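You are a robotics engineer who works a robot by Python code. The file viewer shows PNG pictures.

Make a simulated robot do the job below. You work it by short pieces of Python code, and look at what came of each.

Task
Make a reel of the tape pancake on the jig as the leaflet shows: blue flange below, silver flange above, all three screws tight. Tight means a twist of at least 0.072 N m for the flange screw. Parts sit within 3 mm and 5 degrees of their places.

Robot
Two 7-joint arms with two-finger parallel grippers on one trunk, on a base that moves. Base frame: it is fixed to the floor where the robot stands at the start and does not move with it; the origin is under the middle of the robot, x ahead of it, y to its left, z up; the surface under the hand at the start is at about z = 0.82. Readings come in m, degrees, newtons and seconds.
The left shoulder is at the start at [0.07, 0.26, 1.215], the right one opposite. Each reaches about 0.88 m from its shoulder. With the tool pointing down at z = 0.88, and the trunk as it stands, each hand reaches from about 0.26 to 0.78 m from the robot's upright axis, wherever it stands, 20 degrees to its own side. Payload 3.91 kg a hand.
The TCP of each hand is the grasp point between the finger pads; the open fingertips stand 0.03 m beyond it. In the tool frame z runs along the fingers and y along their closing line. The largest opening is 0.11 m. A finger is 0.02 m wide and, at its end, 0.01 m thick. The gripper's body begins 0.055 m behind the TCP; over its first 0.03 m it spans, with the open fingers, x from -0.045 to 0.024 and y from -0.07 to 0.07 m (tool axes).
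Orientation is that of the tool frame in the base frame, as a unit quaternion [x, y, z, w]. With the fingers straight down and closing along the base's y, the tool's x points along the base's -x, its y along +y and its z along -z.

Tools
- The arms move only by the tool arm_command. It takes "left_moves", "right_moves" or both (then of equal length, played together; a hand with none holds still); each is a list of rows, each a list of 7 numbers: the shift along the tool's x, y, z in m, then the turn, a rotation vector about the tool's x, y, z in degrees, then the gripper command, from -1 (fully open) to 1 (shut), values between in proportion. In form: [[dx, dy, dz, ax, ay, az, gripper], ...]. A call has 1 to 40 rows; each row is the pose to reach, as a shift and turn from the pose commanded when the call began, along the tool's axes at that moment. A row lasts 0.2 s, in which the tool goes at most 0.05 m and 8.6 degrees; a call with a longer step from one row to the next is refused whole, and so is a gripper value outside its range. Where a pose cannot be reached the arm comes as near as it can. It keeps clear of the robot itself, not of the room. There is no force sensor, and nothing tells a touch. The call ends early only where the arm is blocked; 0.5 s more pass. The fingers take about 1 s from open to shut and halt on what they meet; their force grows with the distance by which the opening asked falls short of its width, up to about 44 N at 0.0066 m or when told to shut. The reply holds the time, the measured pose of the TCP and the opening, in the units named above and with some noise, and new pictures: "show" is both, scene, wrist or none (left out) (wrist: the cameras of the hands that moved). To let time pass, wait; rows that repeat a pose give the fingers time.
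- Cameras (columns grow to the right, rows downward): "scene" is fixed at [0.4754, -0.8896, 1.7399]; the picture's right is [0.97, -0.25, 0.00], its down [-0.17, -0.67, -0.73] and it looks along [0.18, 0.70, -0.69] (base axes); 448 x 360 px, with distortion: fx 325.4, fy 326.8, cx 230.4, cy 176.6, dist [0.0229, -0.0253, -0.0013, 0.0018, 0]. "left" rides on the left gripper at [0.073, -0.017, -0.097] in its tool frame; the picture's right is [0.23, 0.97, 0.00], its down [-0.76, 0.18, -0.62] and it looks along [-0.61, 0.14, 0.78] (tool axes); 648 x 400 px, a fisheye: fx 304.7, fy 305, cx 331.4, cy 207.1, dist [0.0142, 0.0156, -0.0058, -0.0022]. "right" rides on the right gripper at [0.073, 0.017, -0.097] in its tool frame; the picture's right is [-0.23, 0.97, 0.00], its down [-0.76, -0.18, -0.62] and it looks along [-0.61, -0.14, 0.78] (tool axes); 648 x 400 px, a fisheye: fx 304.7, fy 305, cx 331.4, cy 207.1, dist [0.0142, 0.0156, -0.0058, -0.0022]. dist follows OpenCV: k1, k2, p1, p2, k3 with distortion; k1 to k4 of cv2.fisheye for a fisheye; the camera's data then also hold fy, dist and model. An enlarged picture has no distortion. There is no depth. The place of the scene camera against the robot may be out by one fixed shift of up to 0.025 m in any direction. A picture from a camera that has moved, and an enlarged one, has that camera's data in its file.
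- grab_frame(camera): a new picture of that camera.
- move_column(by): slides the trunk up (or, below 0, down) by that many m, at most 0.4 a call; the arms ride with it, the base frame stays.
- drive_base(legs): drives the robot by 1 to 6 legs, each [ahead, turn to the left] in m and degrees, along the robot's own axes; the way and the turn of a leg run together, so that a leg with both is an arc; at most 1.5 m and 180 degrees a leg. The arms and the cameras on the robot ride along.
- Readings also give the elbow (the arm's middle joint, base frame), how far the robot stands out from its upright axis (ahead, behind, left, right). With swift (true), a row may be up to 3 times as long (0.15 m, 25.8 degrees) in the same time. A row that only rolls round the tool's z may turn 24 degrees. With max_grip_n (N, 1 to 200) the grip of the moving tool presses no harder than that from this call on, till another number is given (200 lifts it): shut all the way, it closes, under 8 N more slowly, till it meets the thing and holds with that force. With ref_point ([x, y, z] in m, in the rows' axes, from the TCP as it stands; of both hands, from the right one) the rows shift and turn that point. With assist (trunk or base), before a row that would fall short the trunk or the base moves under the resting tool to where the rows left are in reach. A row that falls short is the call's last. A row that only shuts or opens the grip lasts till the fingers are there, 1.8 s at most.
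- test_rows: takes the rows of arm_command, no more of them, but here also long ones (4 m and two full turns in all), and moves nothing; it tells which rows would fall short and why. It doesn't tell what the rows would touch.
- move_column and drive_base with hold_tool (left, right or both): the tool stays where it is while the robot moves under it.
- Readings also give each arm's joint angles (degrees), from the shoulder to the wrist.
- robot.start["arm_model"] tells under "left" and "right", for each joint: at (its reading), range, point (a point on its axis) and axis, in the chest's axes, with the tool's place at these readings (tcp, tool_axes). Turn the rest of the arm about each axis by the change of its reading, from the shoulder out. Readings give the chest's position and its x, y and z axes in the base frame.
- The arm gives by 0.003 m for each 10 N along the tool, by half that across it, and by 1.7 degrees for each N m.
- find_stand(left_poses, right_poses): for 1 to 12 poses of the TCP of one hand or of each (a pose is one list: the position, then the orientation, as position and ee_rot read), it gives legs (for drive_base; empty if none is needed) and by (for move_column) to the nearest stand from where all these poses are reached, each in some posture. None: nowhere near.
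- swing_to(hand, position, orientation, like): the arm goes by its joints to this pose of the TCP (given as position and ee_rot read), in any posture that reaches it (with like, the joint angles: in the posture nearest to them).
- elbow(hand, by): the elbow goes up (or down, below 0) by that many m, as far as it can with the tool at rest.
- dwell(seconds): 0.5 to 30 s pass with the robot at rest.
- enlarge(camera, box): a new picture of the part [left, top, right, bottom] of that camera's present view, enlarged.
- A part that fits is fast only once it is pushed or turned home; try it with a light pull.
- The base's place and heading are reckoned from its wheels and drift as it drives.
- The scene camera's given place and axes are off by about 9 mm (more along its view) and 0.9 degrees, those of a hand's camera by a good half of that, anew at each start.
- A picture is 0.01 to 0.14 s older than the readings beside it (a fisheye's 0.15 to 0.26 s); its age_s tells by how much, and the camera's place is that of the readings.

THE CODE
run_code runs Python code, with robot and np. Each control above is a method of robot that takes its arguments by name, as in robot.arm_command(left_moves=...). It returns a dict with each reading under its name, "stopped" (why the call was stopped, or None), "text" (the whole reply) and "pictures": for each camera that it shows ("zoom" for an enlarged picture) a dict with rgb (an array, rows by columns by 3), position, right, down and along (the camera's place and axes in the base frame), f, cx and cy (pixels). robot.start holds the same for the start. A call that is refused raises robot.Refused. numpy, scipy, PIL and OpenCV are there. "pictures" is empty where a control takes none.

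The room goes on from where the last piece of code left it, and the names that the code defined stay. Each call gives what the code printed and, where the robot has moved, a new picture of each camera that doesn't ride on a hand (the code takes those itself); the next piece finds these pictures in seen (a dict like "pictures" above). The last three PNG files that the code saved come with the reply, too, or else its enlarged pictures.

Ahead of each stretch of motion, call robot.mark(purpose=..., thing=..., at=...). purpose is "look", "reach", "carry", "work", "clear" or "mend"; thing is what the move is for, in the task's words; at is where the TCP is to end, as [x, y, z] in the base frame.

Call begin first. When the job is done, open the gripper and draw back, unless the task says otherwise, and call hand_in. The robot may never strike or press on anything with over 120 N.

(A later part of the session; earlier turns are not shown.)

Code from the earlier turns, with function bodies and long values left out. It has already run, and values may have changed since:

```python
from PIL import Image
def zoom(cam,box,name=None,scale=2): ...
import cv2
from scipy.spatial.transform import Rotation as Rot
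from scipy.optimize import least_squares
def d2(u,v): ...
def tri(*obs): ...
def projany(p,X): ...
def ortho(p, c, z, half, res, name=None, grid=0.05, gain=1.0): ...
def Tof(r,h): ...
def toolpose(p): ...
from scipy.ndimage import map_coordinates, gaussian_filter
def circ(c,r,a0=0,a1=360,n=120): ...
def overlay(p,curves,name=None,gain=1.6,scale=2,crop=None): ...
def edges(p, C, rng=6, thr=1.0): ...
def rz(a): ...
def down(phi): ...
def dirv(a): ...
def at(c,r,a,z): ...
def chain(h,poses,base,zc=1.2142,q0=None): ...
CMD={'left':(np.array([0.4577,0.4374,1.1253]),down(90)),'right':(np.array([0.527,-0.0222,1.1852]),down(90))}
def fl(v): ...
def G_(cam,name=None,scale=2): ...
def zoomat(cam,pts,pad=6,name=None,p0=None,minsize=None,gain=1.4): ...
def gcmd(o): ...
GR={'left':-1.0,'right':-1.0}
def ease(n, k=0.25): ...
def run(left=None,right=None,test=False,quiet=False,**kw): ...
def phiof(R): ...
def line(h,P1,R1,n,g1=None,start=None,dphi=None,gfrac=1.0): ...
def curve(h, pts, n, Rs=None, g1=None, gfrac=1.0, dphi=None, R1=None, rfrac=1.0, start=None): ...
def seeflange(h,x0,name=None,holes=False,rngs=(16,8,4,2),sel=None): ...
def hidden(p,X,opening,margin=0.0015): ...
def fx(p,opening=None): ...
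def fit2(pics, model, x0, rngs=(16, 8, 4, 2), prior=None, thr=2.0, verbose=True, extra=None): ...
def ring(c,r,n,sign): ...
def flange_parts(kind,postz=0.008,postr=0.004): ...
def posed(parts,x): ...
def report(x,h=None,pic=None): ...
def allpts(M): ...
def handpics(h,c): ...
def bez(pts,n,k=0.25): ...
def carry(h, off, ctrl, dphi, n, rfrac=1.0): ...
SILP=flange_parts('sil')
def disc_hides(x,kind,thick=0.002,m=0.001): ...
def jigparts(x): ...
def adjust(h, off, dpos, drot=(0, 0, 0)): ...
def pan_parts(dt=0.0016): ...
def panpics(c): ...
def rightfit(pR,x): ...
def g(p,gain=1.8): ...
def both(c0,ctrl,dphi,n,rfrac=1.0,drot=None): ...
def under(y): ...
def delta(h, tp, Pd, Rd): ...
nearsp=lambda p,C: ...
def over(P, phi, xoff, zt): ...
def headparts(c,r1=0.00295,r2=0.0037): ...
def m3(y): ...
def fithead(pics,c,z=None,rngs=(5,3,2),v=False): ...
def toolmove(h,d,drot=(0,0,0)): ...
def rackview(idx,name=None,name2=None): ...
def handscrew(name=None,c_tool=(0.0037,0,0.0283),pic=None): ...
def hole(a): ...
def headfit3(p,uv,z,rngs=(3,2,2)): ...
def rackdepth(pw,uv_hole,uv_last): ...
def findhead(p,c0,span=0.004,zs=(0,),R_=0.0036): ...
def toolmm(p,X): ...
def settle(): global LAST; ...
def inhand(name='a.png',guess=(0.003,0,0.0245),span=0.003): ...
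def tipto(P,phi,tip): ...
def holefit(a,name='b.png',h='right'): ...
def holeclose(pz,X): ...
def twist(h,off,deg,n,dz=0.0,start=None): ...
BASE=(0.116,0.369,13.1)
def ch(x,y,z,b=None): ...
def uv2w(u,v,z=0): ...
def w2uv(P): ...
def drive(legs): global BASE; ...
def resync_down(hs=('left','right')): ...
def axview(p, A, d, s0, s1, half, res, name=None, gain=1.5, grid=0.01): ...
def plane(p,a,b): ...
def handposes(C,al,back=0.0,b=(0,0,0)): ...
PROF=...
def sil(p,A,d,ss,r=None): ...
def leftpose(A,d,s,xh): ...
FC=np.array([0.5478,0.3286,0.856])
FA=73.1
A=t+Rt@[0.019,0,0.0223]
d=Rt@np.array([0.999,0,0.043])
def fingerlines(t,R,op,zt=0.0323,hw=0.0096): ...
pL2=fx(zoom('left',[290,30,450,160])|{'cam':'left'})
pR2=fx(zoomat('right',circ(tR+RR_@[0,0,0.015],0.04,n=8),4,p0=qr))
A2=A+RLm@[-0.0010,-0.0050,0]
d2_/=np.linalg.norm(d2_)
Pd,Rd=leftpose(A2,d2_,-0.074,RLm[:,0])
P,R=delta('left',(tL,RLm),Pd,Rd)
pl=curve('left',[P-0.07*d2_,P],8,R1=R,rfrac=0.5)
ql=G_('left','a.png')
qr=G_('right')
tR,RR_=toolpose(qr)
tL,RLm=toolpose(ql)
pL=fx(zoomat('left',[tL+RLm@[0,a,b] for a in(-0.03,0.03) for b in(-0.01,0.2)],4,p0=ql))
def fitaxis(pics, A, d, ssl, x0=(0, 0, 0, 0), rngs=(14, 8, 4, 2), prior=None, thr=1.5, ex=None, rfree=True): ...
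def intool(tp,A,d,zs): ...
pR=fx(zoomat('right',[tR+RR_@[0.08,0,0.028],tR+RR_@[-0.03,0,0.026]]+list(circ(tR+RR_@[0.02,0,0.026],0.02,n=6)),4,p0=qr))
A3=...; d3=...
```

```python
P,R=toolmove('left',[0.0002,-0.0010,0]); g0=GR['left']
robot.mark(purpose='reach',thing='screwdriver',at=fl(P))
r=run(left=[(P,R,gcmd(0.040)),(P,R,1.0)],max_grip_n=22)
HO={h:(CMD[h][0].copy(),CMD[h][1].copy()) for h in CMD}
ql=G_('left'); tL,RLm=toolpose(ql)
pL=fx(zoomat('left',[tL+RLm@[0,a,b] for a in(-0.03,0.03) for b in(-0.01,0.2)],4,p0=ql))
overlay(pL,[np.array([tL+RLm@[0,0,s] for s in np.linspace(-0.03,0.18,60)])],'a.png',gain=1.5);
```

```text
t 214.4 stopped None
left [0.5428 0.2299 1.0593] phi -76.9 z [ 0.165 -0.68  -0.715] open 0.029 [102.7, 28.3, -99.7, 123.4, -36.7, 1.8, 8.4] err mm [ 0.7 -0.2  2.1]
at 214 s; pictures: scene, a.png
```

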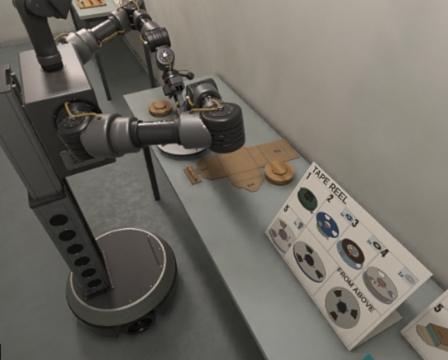

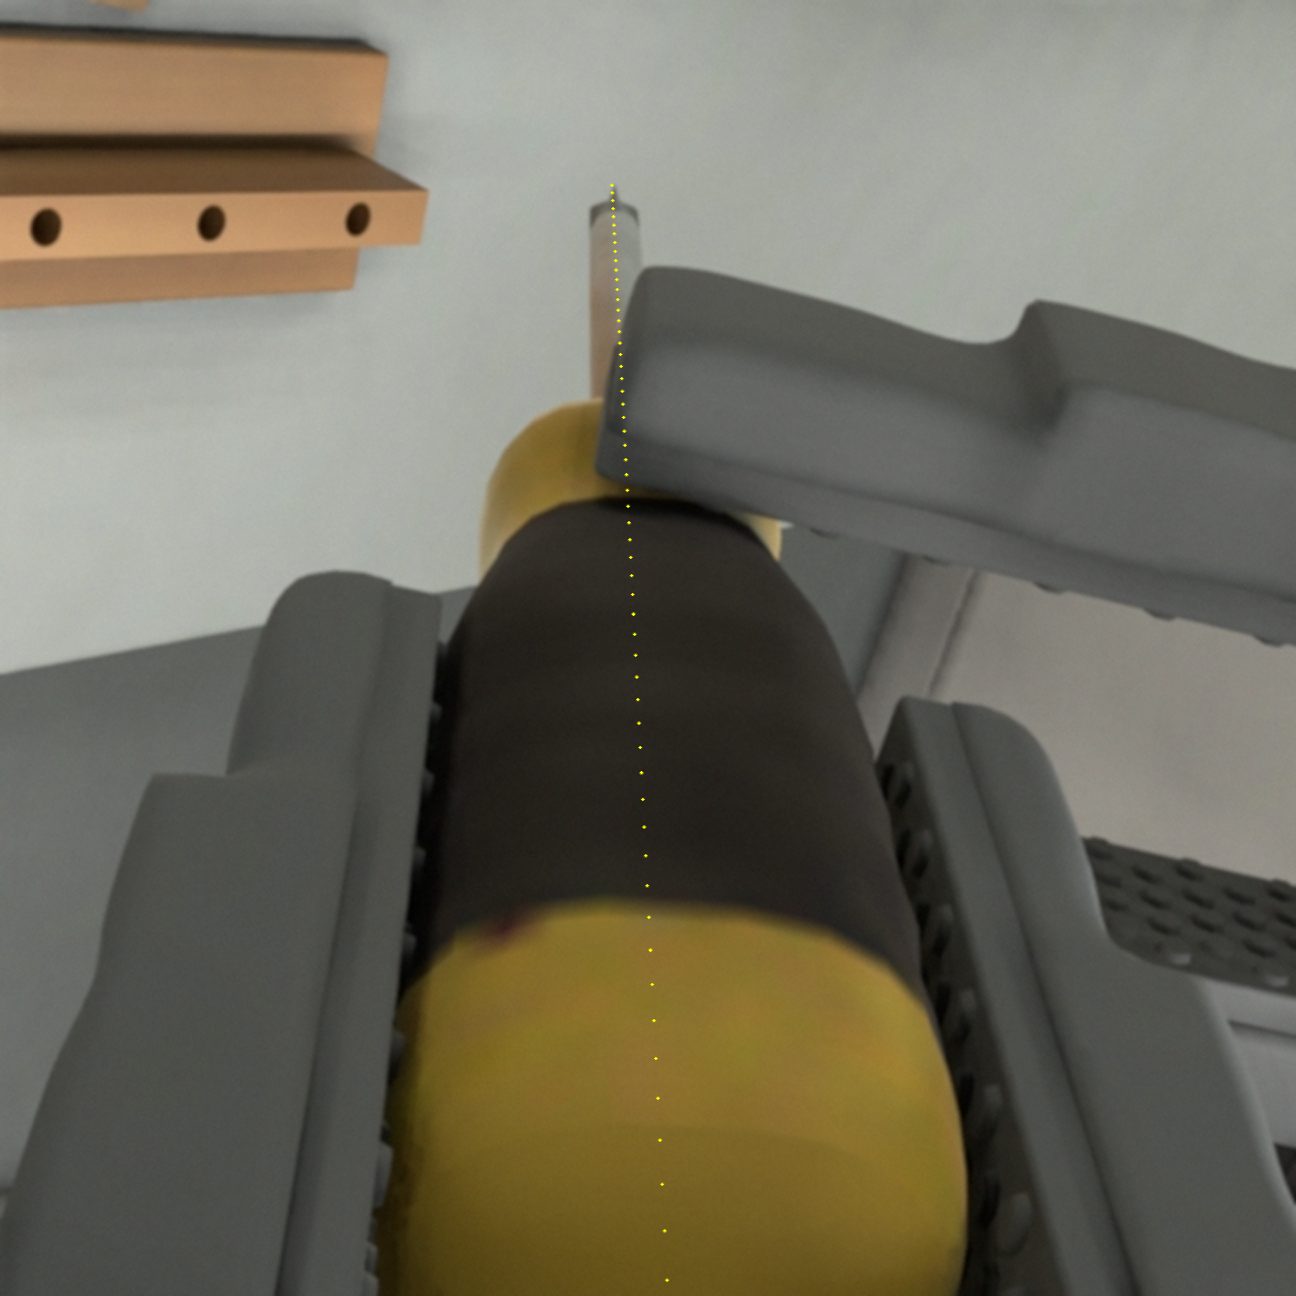

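```python
def hole(a): return at(FC,0.0475,a,FC[2])
def obspose(az,lat,z,al):
    a=np.radians(al); e=dirv(az); zR=-np.sin(a)*e-np.cos(a)*np.array([0,0,1.]); xR=np.cos(a)*e-np.sin(a)*np.array([0,0,1.])
    return at(FC,lat,az,z),np.array([xR,np.cross(zR,xR),zR]).T
PO,RO=obspose(309,0.185,0.995,36)
chain('right',[('obs',PO,RO)],BASE,q0=LAST['right_joint angles'])
DT=np.array([0,0,0.180])
HS={1:hole(193.1),2:hole(313.1),3:hole(73.1)}
for k in (2,3,1):
    q=chain('left',[('a',HS[k]+[0,0,0.186],down(-20)),('b',HS[k]+[0,0,0.186],down(31)),('c',HS[k]+[0,0,0.186],down(55))],BASE,q0=LAST['left_joint angles'])
def boxpts(P,R,op,cam):
    out=[]
    for lo,hi in [([-0.05,-0.07,-0.12],[0.03,0.07,-0.055]),([-0.01,op/2,-0.055],[0.01,op/2+0.015,0.032]),([-0.01,-op/2-0.015,-0.055],[0.01,-op/2,0.032]),([0.03,cam-0.022,-0.135],[0.1,cam+0.022,-0.08]),([-0.045,-0.045,-0.3],[0.045,0.045,-0.12])]:
        g_=[np.linspace(a,b,max(2,int((b-a)/0.008)+1)) for a,b in zip(lo,hi)]; out.append(np.stack(np.meshgrid(*g_),-1).reshape(-1,3))
    return np.vstack(out)@R.T+P
from scipy.spatial import cKDTree
def gap(l,r_):
    T=cKDTree(boxpts(r_[0],r_[1],(1-r_[2])*0.055,0.017)); a=T.query(boxpts(l[0],l[1],0.03,-0.017))[0].min()
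    ss=np.linspace(-0.1,0.104,60); b=(T.query(l[0]+(0.074+ss)[:,None]*l[1][:,2])[0]-np.interp(ss,PROF[:,0],PROF[:,1])).min(); return round(a*1000),round(b*1000)
PR0,RR0=CMD['right']; PL0,RL0=CMD['left']; go=gcmd(0.046)
n=24
pr=[(PR0,RR0,go)]; 
pr2=curve('right',[PR0-0.06*RR0[:,2],PR0-0.05*RR0[:,2]+[0.06,-0.02,-0.03],PO],14,R1=RO,start=(PR0,RR0,go))
Rt1=down(31+0); Pt1=HS[2]+[0,0,0.0075+0.012+0.180]
# lean upright and roll at the same time
sw=Rot.from_matrix(down(-77)@RL0.T).as_rotvec(); cs=bez([PL0,PL0+[0.0,0.05,-0.0],Pt1+[0,0,0.02],Pt1],20)
e_=ease(20); e2=np.r_[ease(15),np.ones(5)]
pl2=[(c,Rot.from_rotvec(sw*s2).as_matrix()@RL0@rz(-108*s),1.0) for c,s,s2 in zip(cs,e_,e2)]
pl2=[(PL0,RL0,1.0)]*3+pl2; print(np.round(pl2[-1][1]-Rt1,4).max())
pr2=pr2+[pr2[-1]]*(len(pl2)-len(pr2))
for l,r_ in zip(pl2,pr2): print(gap(l,r_),(l[0]+l[1]@DT).round(3))
print([gap((Pt1-[0,0,0.015],down(f),1),pr2[-1]) for f in range(31,-300,-30)])
run(left=[pl2[0]]+pl2,right=pr+pr2,test=True)
```

```text
right obs        [ 100.   24. -109.   88.  -49.   37.   49.] err 0.0000 elbow [ 0.62 -0.14  1.27]
left a          [ 118.    6. -112.  103.  -65.   23.   64.] err 0.0000 elbow [0.46 0.49 1.38]
left b          [ 119.    5. -113.  103.  -64.   23.  115.] err 0.0000 elbow [0.46 0.49 1.39]
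left c          [ 119.    5. -113.  103.  -64.   23.  139.] err 0.0000 elbow [0.46 0.49 1.38]
left a          [ 119.   17. -115.  111.  -66.   21.   59.] err 0.0000 elbow [0.43 0.56 1.38]
left b          [ 120.   17. -116.  111.  -65.   21.  110.] err 0.0000 elbow [0.43 0.56 1.39]
left c          [ 120.   17. -116.  111.  -64.   21.  134.] err 0.0000 elbow [0.43 0.56 1.39]
left a          [ 120.   12. -110.  123.  -63.   18.   76.] err 0.0000 elbow [0.44 0.53 1.4 ]
left b          [ 121.   12. -111.  123.  -62.   18.  127.] err 0.0000 elbow [0.44 0.53 1.4 ]
left c          [ 121.   12. -110.  123.  -63.   18.  151.] err 0.0000 elbow [0.44 0.53 1.4 ]
-0.0
(17, 10) [0.572 0.108 0.928]
(17, 9) [0.572 0.108 0.928]
(18, 13) [0.572 0.108 0.928]
(21, 20) [0.571 0.11  0.927]
(30, 26) [0.57  0.115 0.924]
(41, 33) [0.569 0.124 0.918]
(51, 42) [0.567 0.137 0.911]
(61, 50) [0.565 0.152 0.905]
(70, 58) [0.564 0.168 0.899]
(79, 66) [0.563 0.184 0.894]
(85, 74) [0.562 0.2   0.891]
(87, 80) [0.562 0.217 0.888]
(82, 86) [0.562 0.233 0.886]
(77, 92) [0.562 0.249 0.884]
(73, 97) [0.563 0.265 0.884]
(72, 100) [0.565 0.277 0.884]
(72, 102) [0.568 0.285 0.885]
(75, 103) [0.572 0.29  0.885]
(78, 103) [0.577 0.292 0.883]
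(79, 102) [0.579 0.293 0.88 ]
(80, 101) [0.58  0.294 0.878]
(81, 100) [0.58  0.294 0.876]
(82, 100) [0.58  0.294 0.876]
[(75, 99), (54, 99), (53, 99), (62, 99), (62, 99), (59, 99), (51, 99), (52, 99), (60, 99), (60, 99), (51, 99), (63, 99)]
every row is in reach
at 214 s; pictures: scene
```

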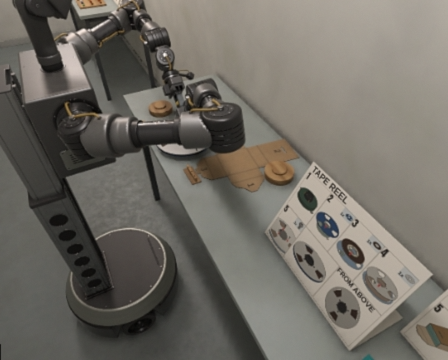

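```python
Pt1=HS[2]+[0,0,0.0075+0.014+0.180]
cs=bez([PL0,PL0+[0.0,0.05,0.005],Pt1+[0,0,0.035],Pt1],20)
pl2=[(PL0,RL0,1.0)]*3+[(c,Rot.from_rotvec(sw*s2).as_matrix()@RL0@rz(-108*s),1.0) for c,s,s2 in zip(cs,e_,e2)]
print(min(min(gap(l,r_)) for l,r_ in zip(pl2[3:],pr2[3:])),np.round([(l[0]+l[1]@DT)[2] for l in pl2],3))
robot.mark(purpose='clear',thing='screwdriver',at=fl(PO))
r=run(right=pr)
robot.mark(purpose='carry',thing='screwdriver',at=fl(Pt1))
r=run(left=pl2[2:],right=pr2[:-2]); settle()
ql=G_('left'); qr=G_('right','a.png'); tL,RLm=toolpose(ql)
pR=fx(zoomat('right',[HS[2]+[0,0,-0.006],HS[2]+[0,0,0.045]],4,'b.png',p0=qr))
pL=fx(zoomat('left',circ(HS[2]+[0,0,0.012],0.018,n=8),4,'c.png',p0=ql))
```

```text
20 [0.928 0.928 0.928 0.927 0.924 0.919 0.913 0.907 0.902 0.898 0.896 0.894 0.893 0.893 0.893 0.894 0.894 0.892 0.887 0.883 0.88  0.878 0.878]
t 215.2 stopped None
right [0.5557 0.1762 1.0369] phi -166.4 z [-0.158  0.653 -0.74 ] open 0.0453 [101.0, 38.1, -100.8, 126.6, -39.3, 4.8, 91.4] err mm [ 0.4 -0.1 -0.4]
t 219.9 stopped None
left [0.5787 0.2928 1.0594] phi 30.9 z [ 0.002 -0.001 -1.   ] open 0.029 [117.6, 6.5, -107.9, 102.4, -69.8, 23.6, 113.4] err mm [-1.6 -1.1  1.9]
right [0.6642 0.1832 0.9946] phi -141.3 z [-0.363  0.457 -0.812] open 0.0453 [101.8, 24.0, -111.3, 88.8, -46.3, 37.0, 50.6] err mm [-0.  -1.6 -0.4]
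at 220 s; pictures: scene, a.png, b.png, c.png
```

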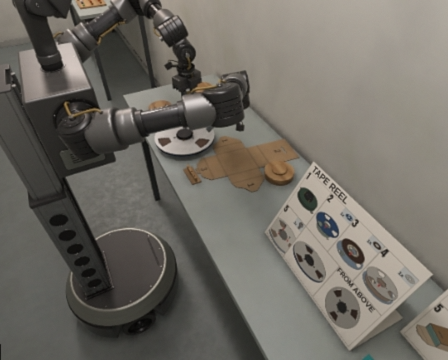

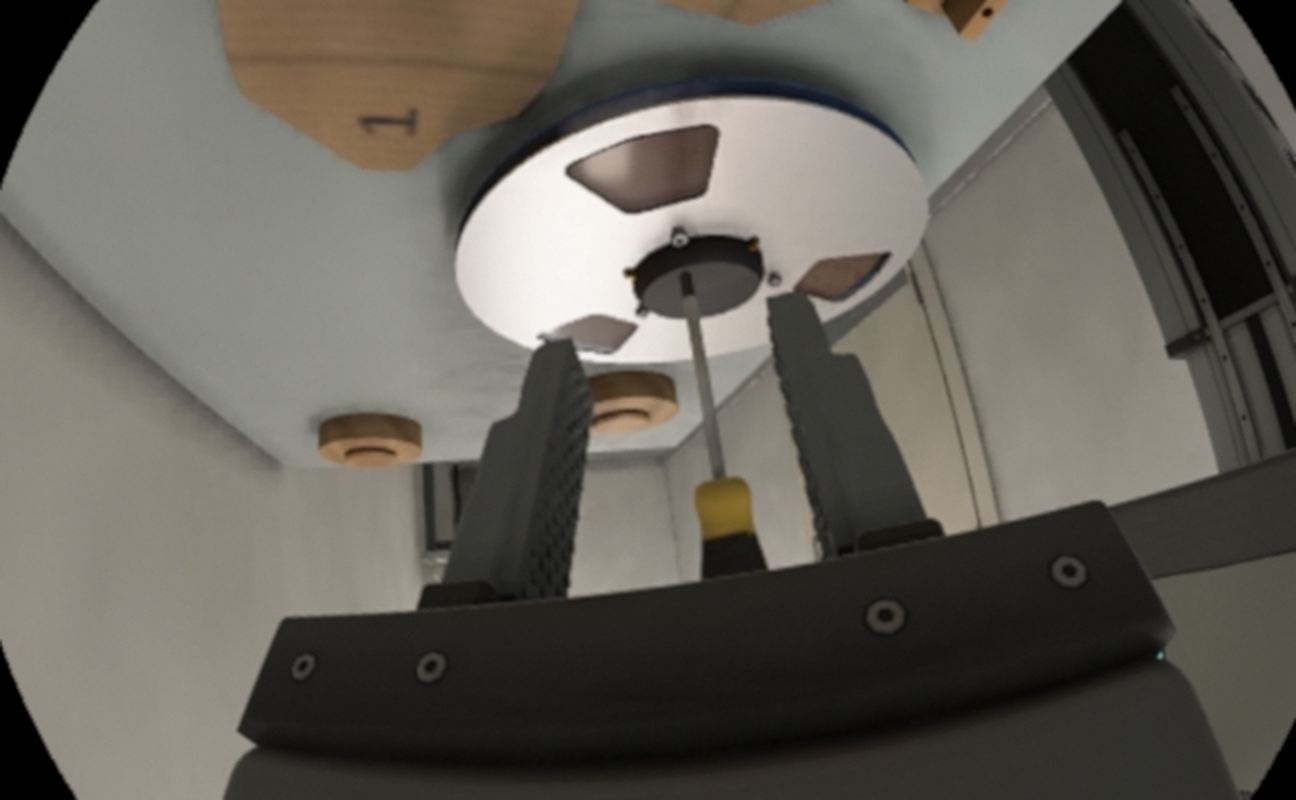

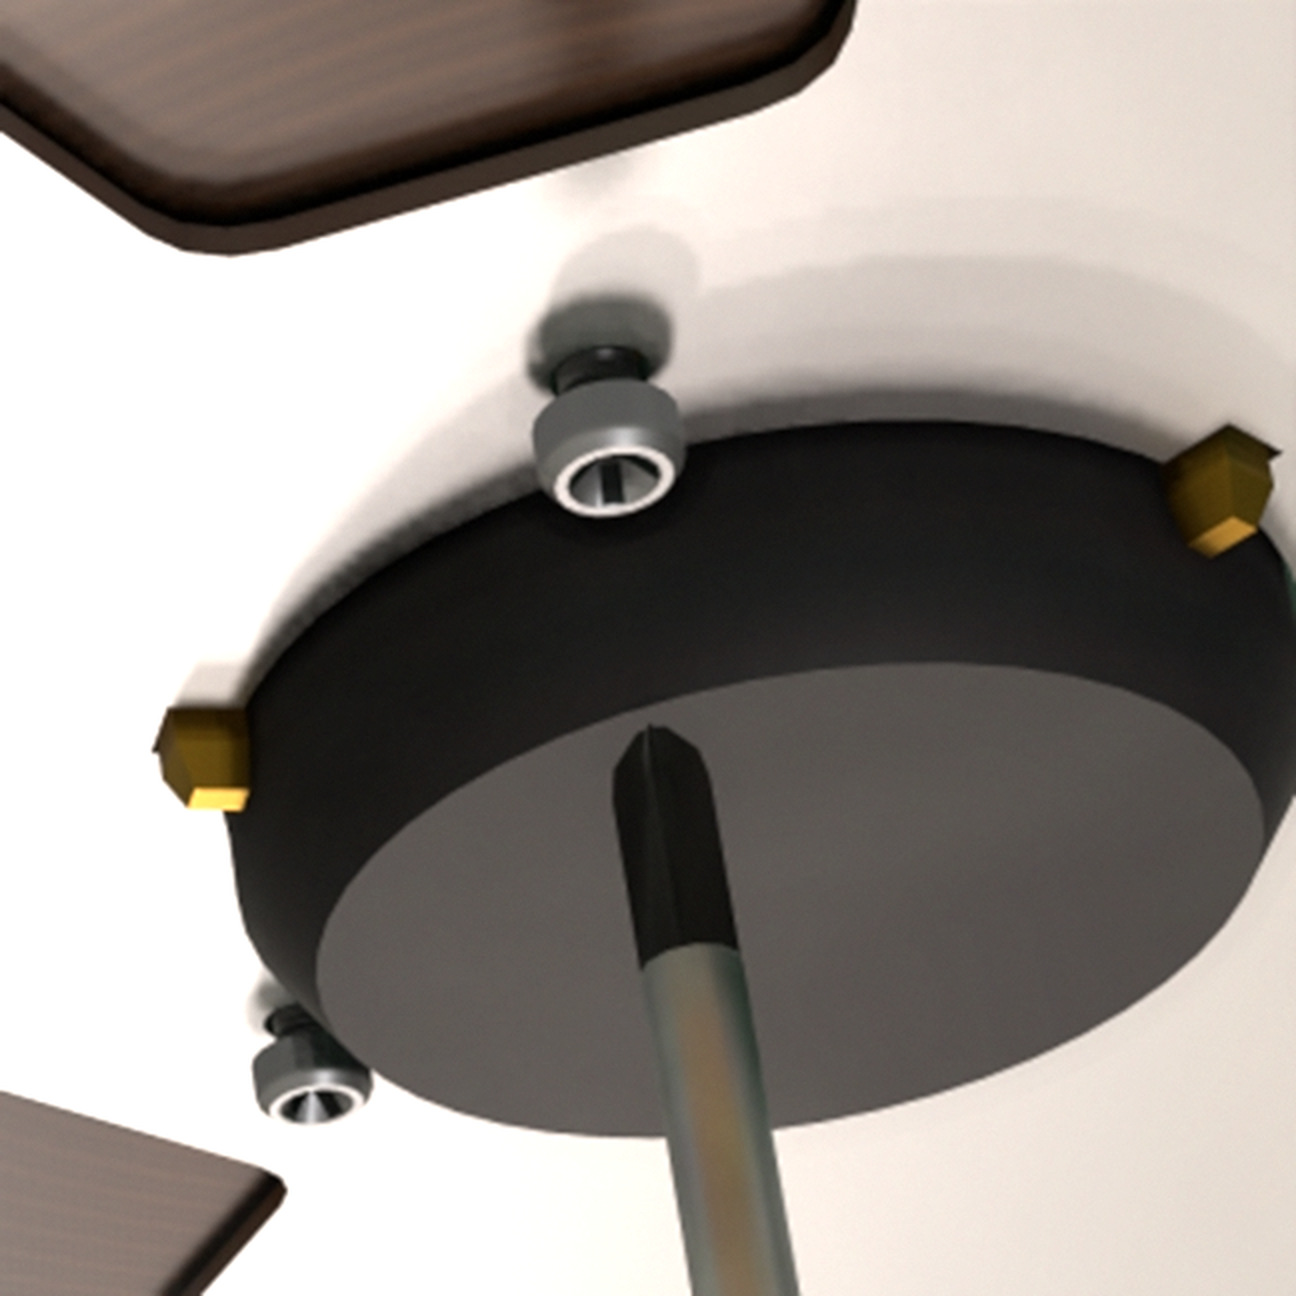

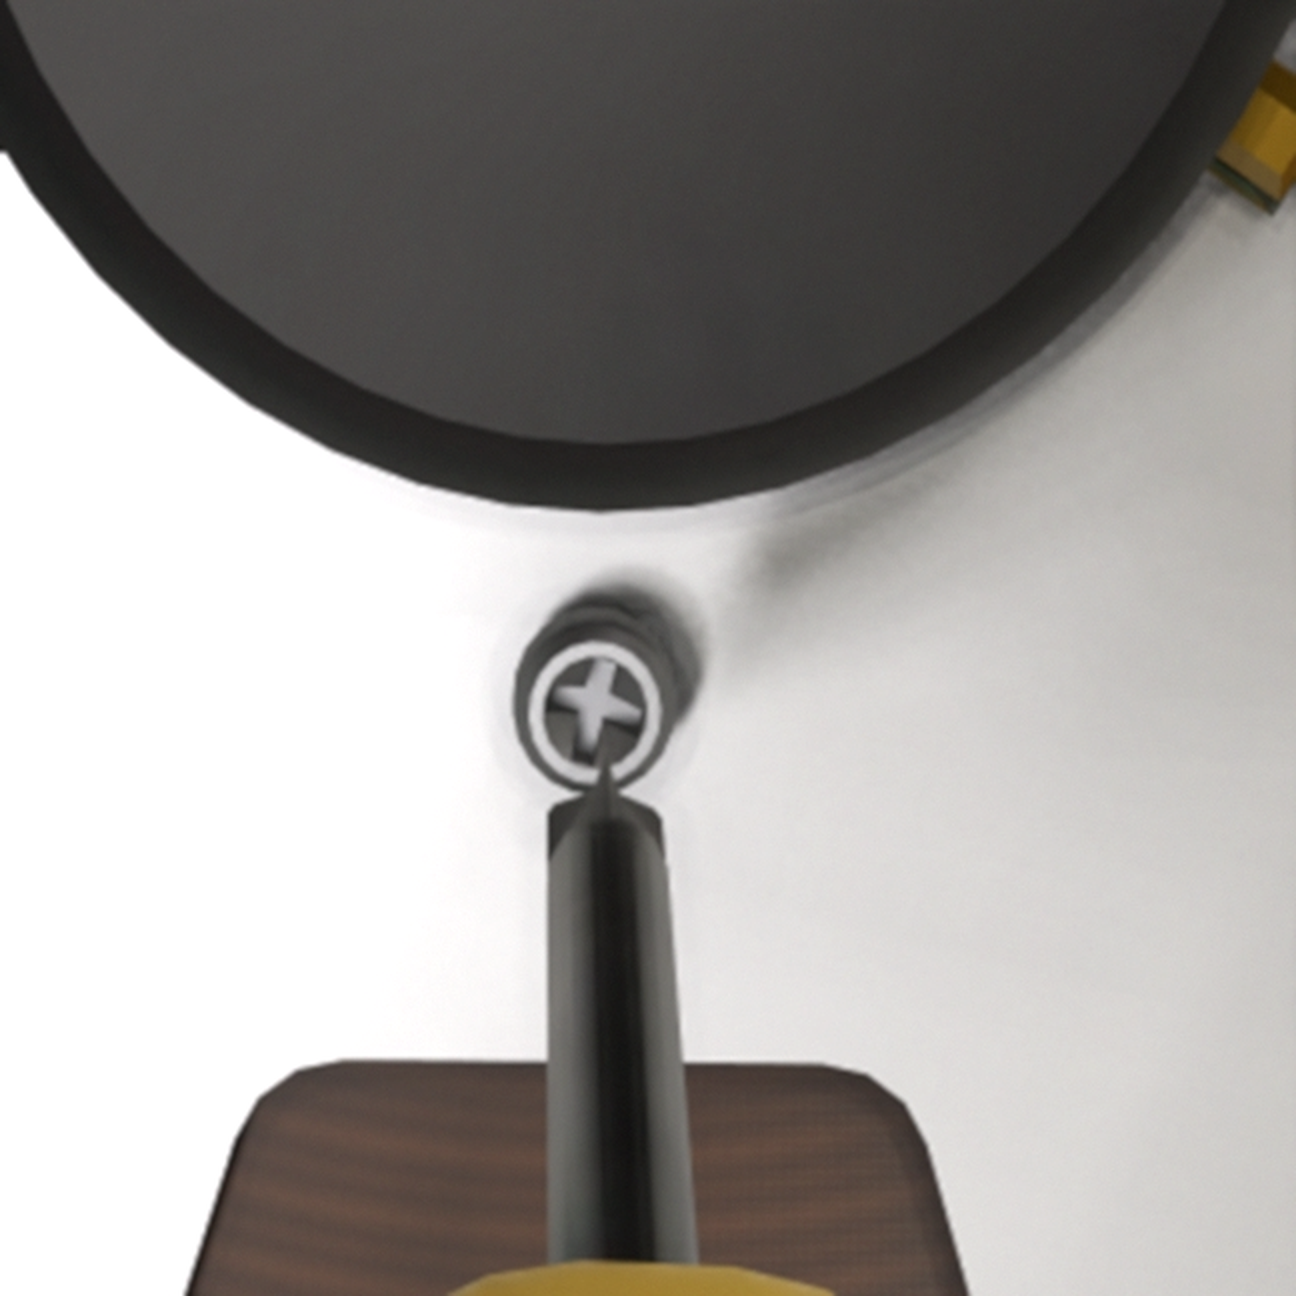

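```python
Hh,e1=tri((pR,d2(613,481)),(pL,d2(596,714))); Tp,e2_=tri((pR,d2(657,727)),(pL,d2(605,797)))
print('head',Hh,e1,'tip',Tp,e2_,'diff mm',((Hh-Tp)*1000).round(2),'tip in left',toolmm(pL,Tp),'head in left',toolmm(pL,Hh))
# each camera by itself, with the flange as its own datum
for p,cam,q in((pR,'right',qr),(pL,'left',ql)):
    pp=[fx(zoomat(cam,circ(FC,0.125),2,p0=q))]
    x=fit2(pp,lambda x:posed(SILP[:1]+[(C,N) for C,N in SILP[2:]],x),[*FC,FA/1000,0,0],rngs=(16,8,4,2),extra=nearsp,prior=lambda x:[x[4]/0.003,x[5]/0.003]); report(x)
    globals()['X'+cam]=x
A4,d4=fitaxis([pL,pR],tL+RLm[:,2]*0.074,RLm[:,2],[[np.linspace(0.045,0.084,30)],[np.linspace(0.068,0.086,20)]],ex=RLm[:,0],prior=lambda A,d:intool(pL['tool'],A,d,[0])[0,:2]*2)
print(intool(pL['tool'],A4,d4,[0,0.074,0.18]).round(2))
o=ortho(pL,Hh,Hh[2],0.007,0.00002,None,0,1.2); cv2.line(o,(350,350),(int(350-300*np.sin(np.radians(31))),int(350-300*np.cos(np.radians(31)))),(255,255,0),1); Image.fromarray(o).save('a.png')
```

```text
head [0.5816 0.2908 0.8667] [0.0009, 0.0009] tip [0.5815 0.2909 0.8833] [0.0007, 0.0007] diff mm [  0.03  -0.08 -16.59] tip in left [ -0.7    1.08 174.63] head in left [ -0.73   1.06 191.22]
  n 277 med 0.13 inl 0.96
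world [0.5473 0.3295 0.8567] yaw 73.08 tilt [0.15 0.1 ]
  n 259 med 0.16 inl 0.87
world [0.5489 0.3239 0.8544] yaw 73.16 tilt [-0.54 -0.07]
  n 80 med 0.2 dr mm [ 0.36 -1.24]
[[ -0.02  -0.45   0.  ]
 [ -5.17   1.27  74.  ]
 [-12.56   3.75 180.  ]]
at 220 s; pictures: a.png
```

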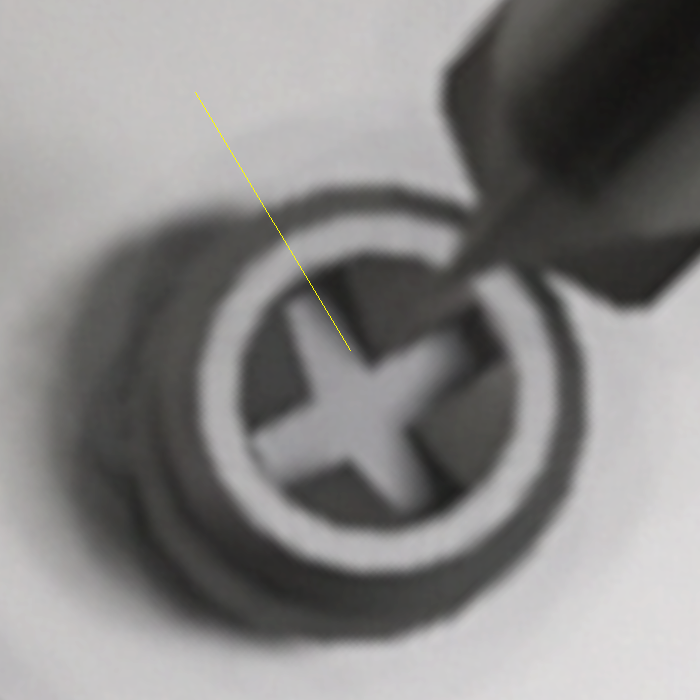

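```python
def view2(k,name,h=0.012):
    # both cameras' close views of screw k, side by side
    qr=G_('right'); ql=G_('left'); c=HS[k]
    pR=fx(zoomat('right',[c+[0,0,0.007]],1,p0=qr,minsize=36))
    tL,RLm=toolpose(ql); pL=fx(zoomat('left',[tL+RLm@[0,0,0.177]],1,p0=ql,minsize=36))
    a=np.clip(np.asarray(pR['rgb'])[::-1,::-1]*1.35,0,255).astype(np.uint8); b=np.clip(np.asarray(pL['rgb'])*1.25,0,255).astype(np.uint8)
    im=np.hstack([a,b]); 
    if name: Image.fromarray(im).save(name)
    return pR,pL,im
P0,R0=CMD['left']; P=P0-[0,0,0.019]
robot.mark(purpose='work',thing='second flange screw',at=fl(P))
pl=curve('left',[P],6,R1=down(20),rfrac=0.6)
r=run(left=pl); settle()
pR,pL,im=view2(2,'a.png')
```

```text
t 221.8 stopped None
left [0.5811 0.293  1.0406] phi 20.1 z [ 0.  0. -1.] open 0.029 [116.1, 6.1, -109.5, 102.7, -68.2, 21.8, 103.0] err mm [ 0.8 -0.9  2.1]
at 222 s; pictures: scene, a.png
```

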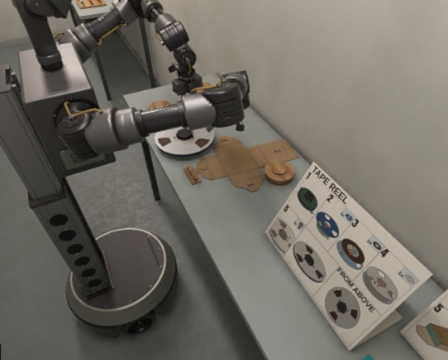

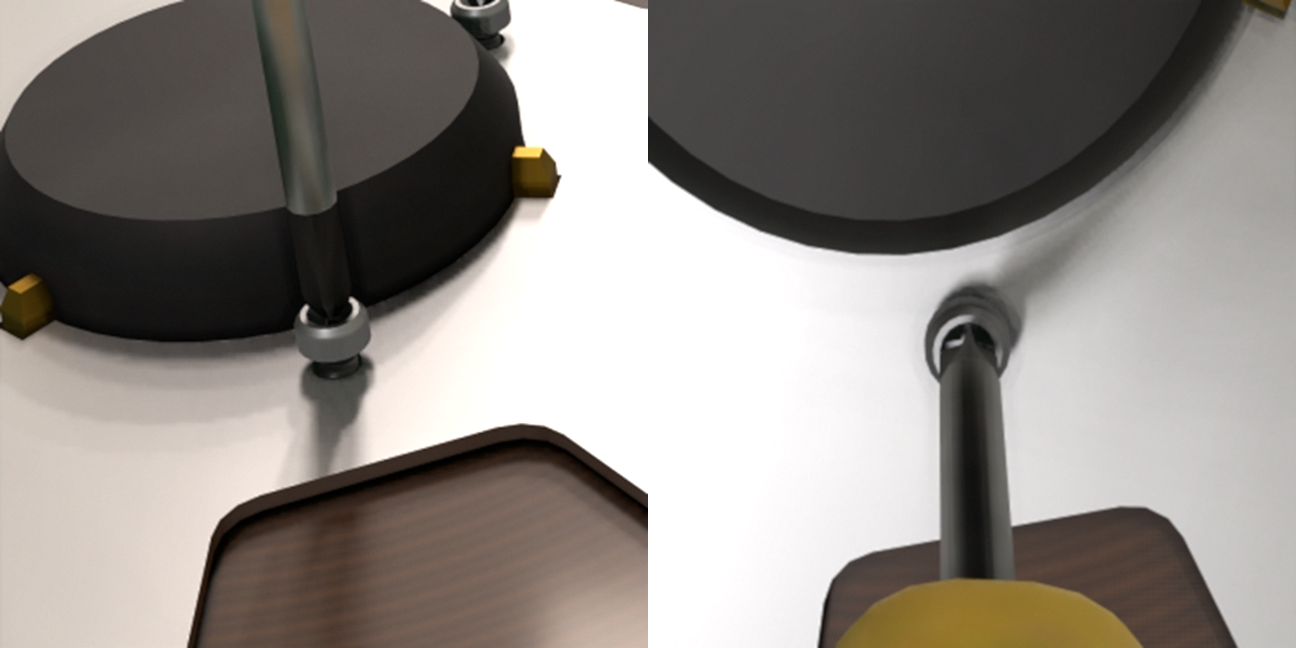

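```python
OBS={}
def obsinit(k):
    qr=G_('right'); pp=fx(zoomat('right',circ(FC,0.125),2,p0=qr))
    x=fit2([pp],lambda x:posed(SILP[:1]+[(C,N) for C,N in SILP[2:]],x),[*FC,FA/1000,0,0],rngs=(16,8,4,2),extra=nearsp,prior=lambda x:[x[4]/0.003,x[5]/0.003],verbose=False)
    a={1:193.1,2:313.1,3:73.1}[k]; X=posed([(np.array([[0.0475*np.cos(np.radians(a-FA)),0.0475*np.sin(np.radians(a-FA)),0]]),None)],x)[0][0][0]
    p=fx(zoomat('right',[X+[0,0,0.007]],1,p0=qr,minsize=100)); OBS[k]=dict(p=p,X=X,box=p['box'],x=x); return p
def obs(k):
    O=OBS[k]; p=zoom('right',O['box']); ref=O['p']; a=cv2.cvtColor(np.asarray(ref['rgb']).astype(np.uint8),cv2.COLOR_RGB2GRAY).astype(np.float32); b=cv2.cvtColor(np.asarray(p['rgb']).astype(np.uint8),cv2.COLOR_RGB2GRAY).astype(np.float32)
    def ed(z): z=cv2.GaussianBlur(np.log(z+15),(0,0),1.5); return np.hypot(cv2.Sobel(z,cv2.CV_32F,1,0),cv2.Sobel(z,cv2.CV_32F,0,1))
    m=np.full(a.shape,255,np.uint8); uv=projany(ref,O['X']+np.array([[0,0,-0.008],[0,0,0.09]])); cv2.line(m,tuple(int(v) for v in uv[0]),tuple(int(v) for v in uv[1]),0,130)
    ea,eb=ed(a)*(m>0),ed(b); sh,_=cv2.phaseCorrelate(ea,eb*(m>0)); M=np.array([[1,0,sh[0]],[0,1,sh[1]]],np.float32)
    try: cc,M=cv2.findTransformECC(ed(a),eb,M,cv2.MOTION_EUCLIDEAN,(3,60,1e-5),m,1)
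    except Exception as e: print('ecc failed')
    q={kk:v for kk,v in ref.items() if kk!='_s'}; q['rgb']=cv2.warpAffine(np.asarray(p['rgb']).astype(np.uint8),M,a.shape[::-1],flags=cv2.INTER_CUBIC|cv2.WARP_INVERSE_MAP); q['shift']=M[:,2].round(1); return q
def upright(p,X,z0=-0.005,z1=0.026,half=0.0075,res=0.00005,gain=1.5,gam=0.75):
    v=p['position']-X; n=np.cross([0,0,1.],v); n/=np.linalg.norm(n); zz=np.arange(z1,z0,-res); ww=np.arange(-half,half,res)
    uv=projany(p,X+zz[:,None,None]*np.array([0,0,1.])+ww[None,:,None]*n).astype(np.float32)
    im=cv2.remap(np.asarray(p['rgb']).astype(np.uint8),uv[...,0],uv[...,1],cv2.INTER_CUBIC); im=(255*np.clip(im*gain/255,0,1)**gam).astype(np.uint8)
    for z in range(int(np.ceil(z0*1000)),int(z1*1000)+1):
        r=int(round((z1-z/1000)/res)); im[r:r+1,:(24 if z%5==0 else 10)]=(255,0,0); im[r:r+1,-(24 if z%5==0 else 10):]=(255,0,0)
        if z%2==0: cv2.putText(im,str(z),(26,r+4),0,0.4,(255,0,0),1)
    im[::8,len(ww)//2]=(0,255,0); return im
def leftclose(size=620):
    ql=G_('left'); tL,RLm=toolpose(ql); p=fx(zoomat('left',[tL+RLm@[0,0,0.177]],1,p0=ql,minsize=100)); uv=projany(p,tL+RLm@[0,0,0.176]).round().astype(int)
    c=np.asarray(p['rgb'])[max(0,uv[1]-85):uv[1]+85,max(0,uv[0]-60):uv[0]+60]; im=cv2.resize(c.astype(np.uint8),(int(size*120/170),size),interpolation=cv2.INTER_CUBIC)
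    return p,(255*np.clip(im*1.3/255,0,1)**0.75).astype(np.uint8)
def look(k,left=True):
    q=obs(k); a=upright(q,OBS[k]['X']); 
    if left: p,b=leftclose(a.shape[0]); a=np.hstack([a,b])
    look.q=q; return a
def save(ims,name='a.png'): Image.fromarray(np.hstack(ims)).save(name)
obsinit(2); save([look(2)]); print(look.q['shift'])
```

```text
[0. 0.]
at 222 s; pictures: a.png
```

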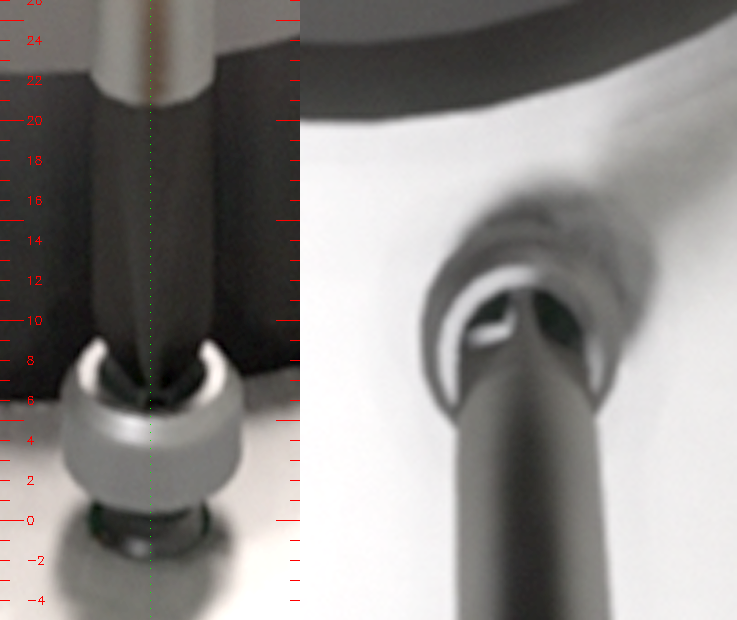

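```python
def rollpath(P,R,deg,mx=23.5):
    # pure roll about the tool's z, eased; deg>0 is clockwise from above
    n=3
    while np.abs(np.diff(np.r_[0,ease(n,0.16)*deg])).max()>mx: n+=1
    return [(P,R@rz(deg*s),1.0) for s in ease(n,0.16)]
P0,R0=CMD['left']; P=P0-[0,0,0.0028]
pl=line('left',P,R0,2)+rollpath(P,R0,250)
run(left=pl,test=True)
robot.mark(purpose='work',thing='second flange screw',at=fl(P))
r=run(left=pl); settle()
save([look(2)]); print(look.q['shift'])
```

```text
every row is in reach
t 225.8 stopped None
left [0.5812 0.2937 1.0372] phi 129.9 z [ 0.007 -0.008 -1.   ] open 0.029 [127.9, 0.6, -128.9, 105.9, -43.4, 26.7, -139.9] err mm [ 0.9 -0.2  1.5]
[-2.8  0.3]
at 226 s; pictures: scene, a.png
```

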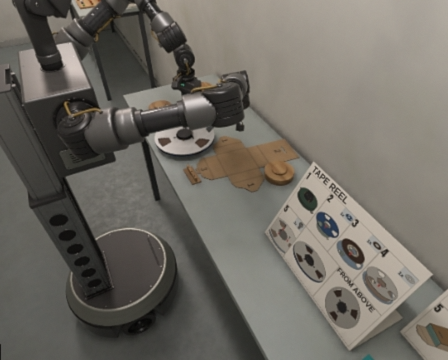

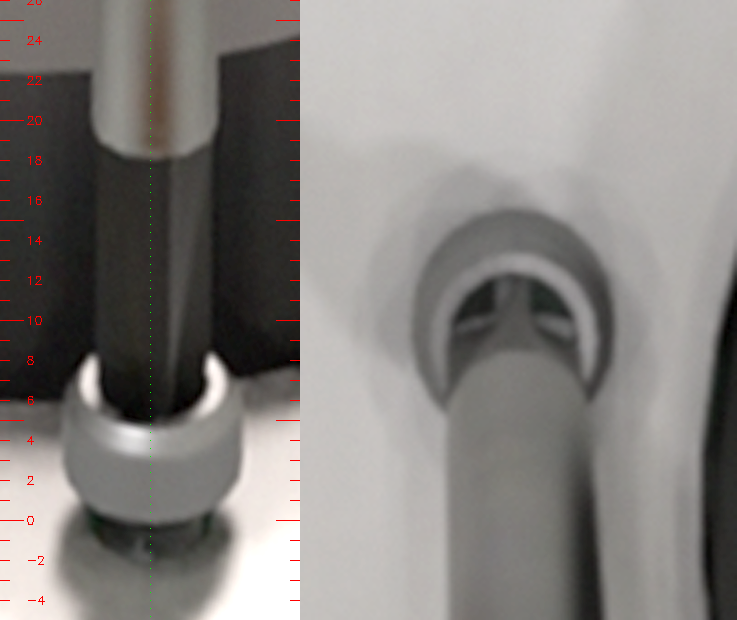

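```python
P0,R0=CMD['left']; P=P0+[0,0,0.0065]
pl=line('left',P,R0,2)+rollpath(P,R0,-270)
robot.mark(purpose='work',thing='second flange screw',at=fl(P))
r=run(left=pl); 
save([look(2)]); print(look.q['shift'])
```

```text
t 230.0 stopped None
left [0.5796 0.2934 1.0439] phi 39.8 z [ 0.002 -0.001 -1.   ] open 0.029 [116.6, 6.2, -109.5, 102.8, -67.9, 22.2, 122.8] err mm [-0.7 -0.5  1.7]
[-2.   0.5]
at 230 s; pictures: scene, a.png
```

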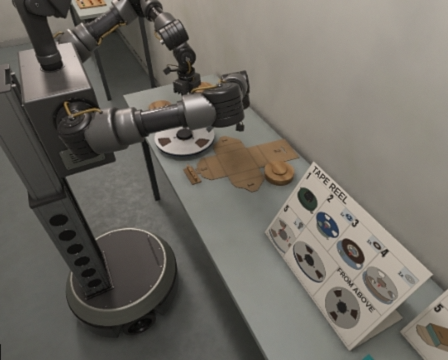

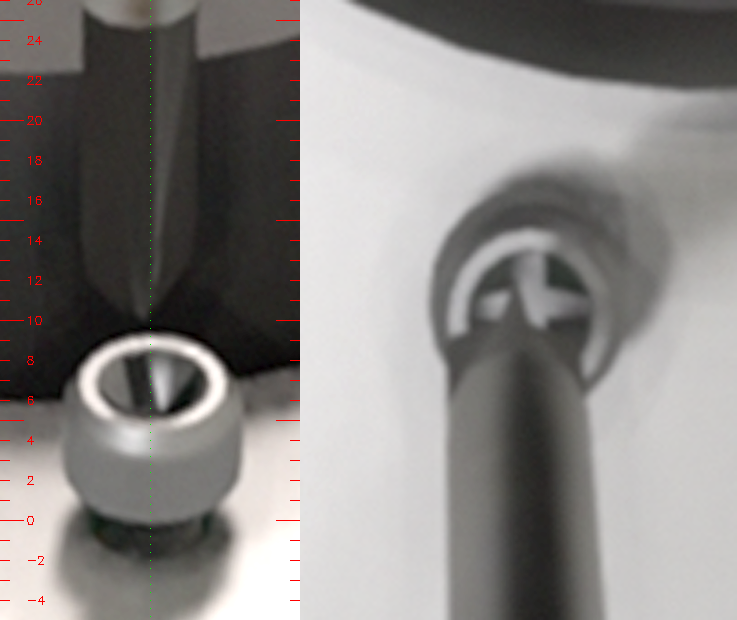

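```python
def headz(q,X,zr=(0.003,0.0085)):
    S=gaussian_filter(np.asarray(q['rgb'],float).mean(2),0.6); v=q['position']-X; a0=np.arctan2(v[1],v[0])
    a=a0+np.radians(np.r_[np.linspace(35,112,24),np.linspace(-112,-35,24)]); U=np.stack([np.cos(a),np.sin(a),0*a],1); n=np.array([-np.sin(a0),np.cos(a0),0]); best=(-1e9,)
    for z in np.arange(zr[0],zr[1],0.00003):
        for w in np.arange(-0.0006,0.00061,0.0001):
            c=X+[0,0,z]+w*n
            def sm(r): uv=projany(q,c+r*U); return map_coordinates(S,[uv[:,1],uv[:,0]],order=1)
            sc=(sm(0.00325)-0.5*sm(0.0025)-0.5*sm(0.004)).mean()
            if sc>best[0]: best=(sc,z,w)
    return round(best[1]*1000,2),round(best[2]*1000,2),round(best[0])
print(headz(look.q,OBS[2]['X']))
NAME={1:'first flange screw',2:'second flange screw',3:'third flange screw'}
def stroke(k,dn,deg=270,**kw):
    P0,R0=CMD['left']; P=P0-[0,0,dn]; robot.mark(purpose='work',thing=NAME[k],at=fl(P))
    return run(left=line('left',P,R0,3)+rollpath(P,R0,deg),quiet=True,**kw)
def back(k,up,deg=270,**kw):
    P0,R0=CMD['left']; P=P0+[0,0,up]; robot.mark(purpose='work',thing=NAME[k],at=fl(P))
    return run(left=line('left',P,R0,2)+rollpath(P,R0,-deg),quiet=True,**kw)
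ims=[]
r=stroke(2,0.0078); ims.append(look(2)); h=headz(look.q,OBS[2]['X']); print(h,r['left_joint angles'],((Tof(r,'left')[0]-CMD['left'][0])*1000).round(1))
save(ims)
```

```text
(np.float64(6.87), np.float64(0.1), 108)
t 234.0 stopped None
(np.float64(6.39), np.float64(0.1), 92) [127.2, 0.5, -127.8, 105.2, -45.2, 26.9, -140.7] [ 0.7 -1.3  2.2]
at 234 s; pictures: scene, a.png
```

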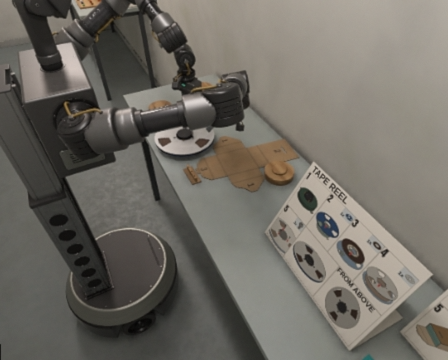

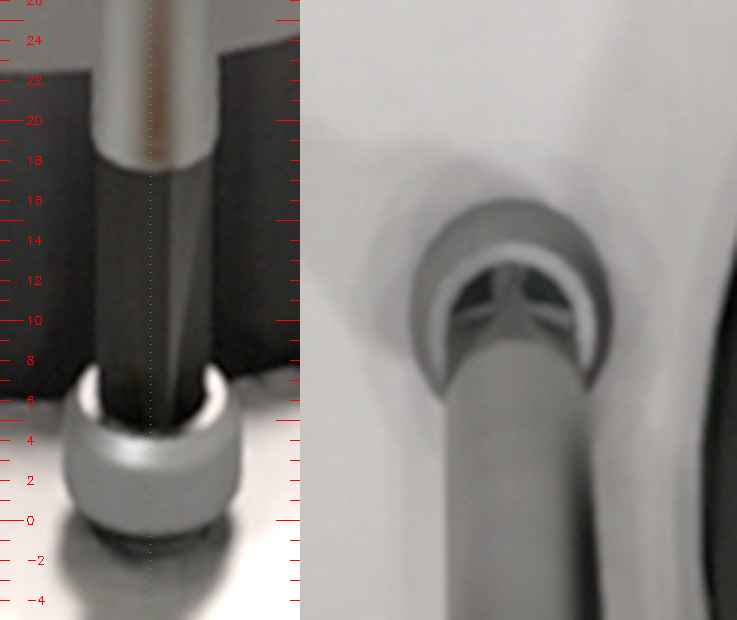

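```python
def cycles(k,n,hprev,stopat=4.55):
    ims=[]
    for i in range(n):
        r=back(k,0.0068)
        if r['stopped']: break
        a=look(k,False)
        r=stroke(k,0.0074); ims+=[a,look(k,False)]; h=headz(look.q,OBS[k]['X']); print('head',h,r['left_joint angles'][6],((Tof(r,'left')[0]-CMD['left'][0])*1000).round(1))
        if r['stopped'] or not(0.3<hprev-h[0]<0.95) or h[0]<stopat: break
        hprev=h[0]
    save(ims); return h[0]
h=cycles(2,3,6.39)
```

```text
t 237.8 stopped None
t 241.7 stopped None
head (np.float64(5.73), np.float64(0.1), 91) -139.2 [ 0.2 -0.3  2.3]
t 245.5 stopped None
t 249.3 stopped None
head (np.float64(5.19), np.float64(0.1), 94) -140.4 [-0.5 -0.8  3.2]
t 253.0 stopped None
t 256.8 stopped None
head (np.float64(4.56), np.float64(0.1), 82) -140.3 [-0.5 -1.1  3.3]
at 257 s; pictures: scene, a.png
```

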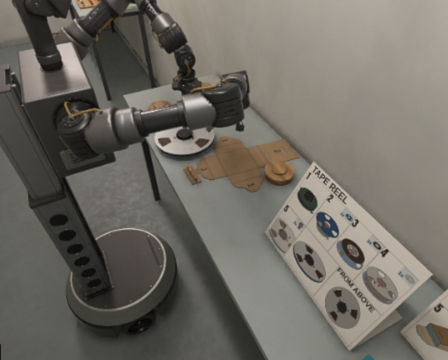

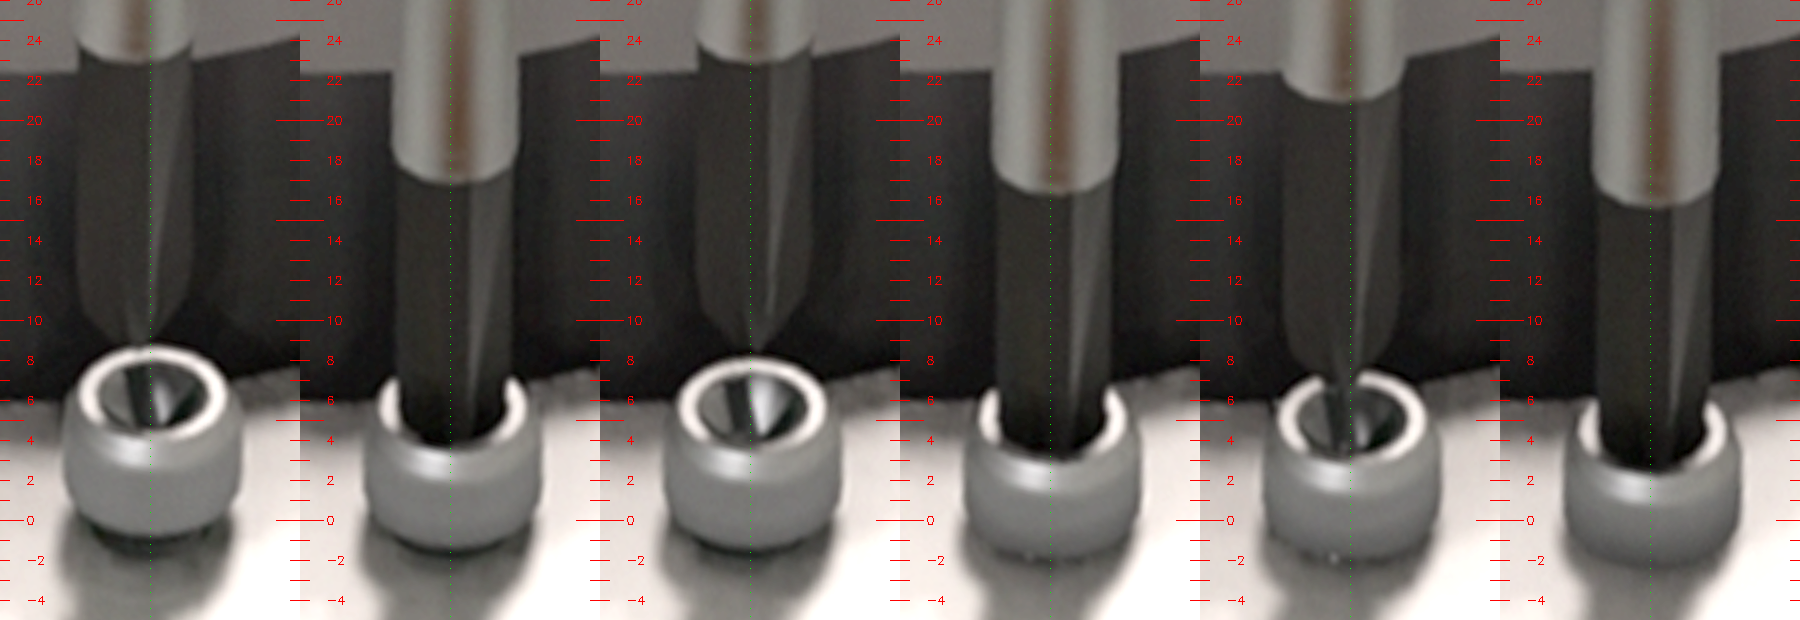

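```python
def handleview(size=620):
    ql=G_('left'); tL,RLm=toolpose(ql); p=fx(zoom('left',[275,50,405,260])|{'cam':'left'}); c=np.asarray(p['rgb']).astype(np.uint8)
    w=c.shape[1]; c=c[:,int(w*0.17):int(w*0.83)]
    im=cv2.resize(c,(int(size*c.shape[1]/c.shape[0]),size),interpolation=cv2.INTER_AREA); return p,(255*np.clip(im*1.3/255,0,1)**0.75).astype(np.uint8)
def look3(k):
    a=look(k); p,b=handleview(); return np.hstack([a,b])
r=back(2,0.0078); i0=look3(2)
r=stroke(2,0.0096,180,max_grip_n=12); settle(); i1=look3(2); print(headz(look.q,OBS[2]['X']),LAST['left_joint angles'],LAST['left_opening'],((Tof(LAST,'left')[0]-CMD['left'][0])*1000).round(1),phiof(Tof(LAST,'left')[1])-phiof(CMD['left'][1]))
Image.fromarray(np.vstack([i0,i1])).save('a.png')
```

```text
t 260.4 stopped None
t 263.4 stopped None
(np.float64(4.32), np.float64(0.1), 80) [125.8, 1.2, -126.2, 104.9, -47.4, 26.3, -50.4] 0.0291 [ 0.7 -1.5  4.2] 0.8180423865457271
at 264 s; pictures: scene, a.png
```

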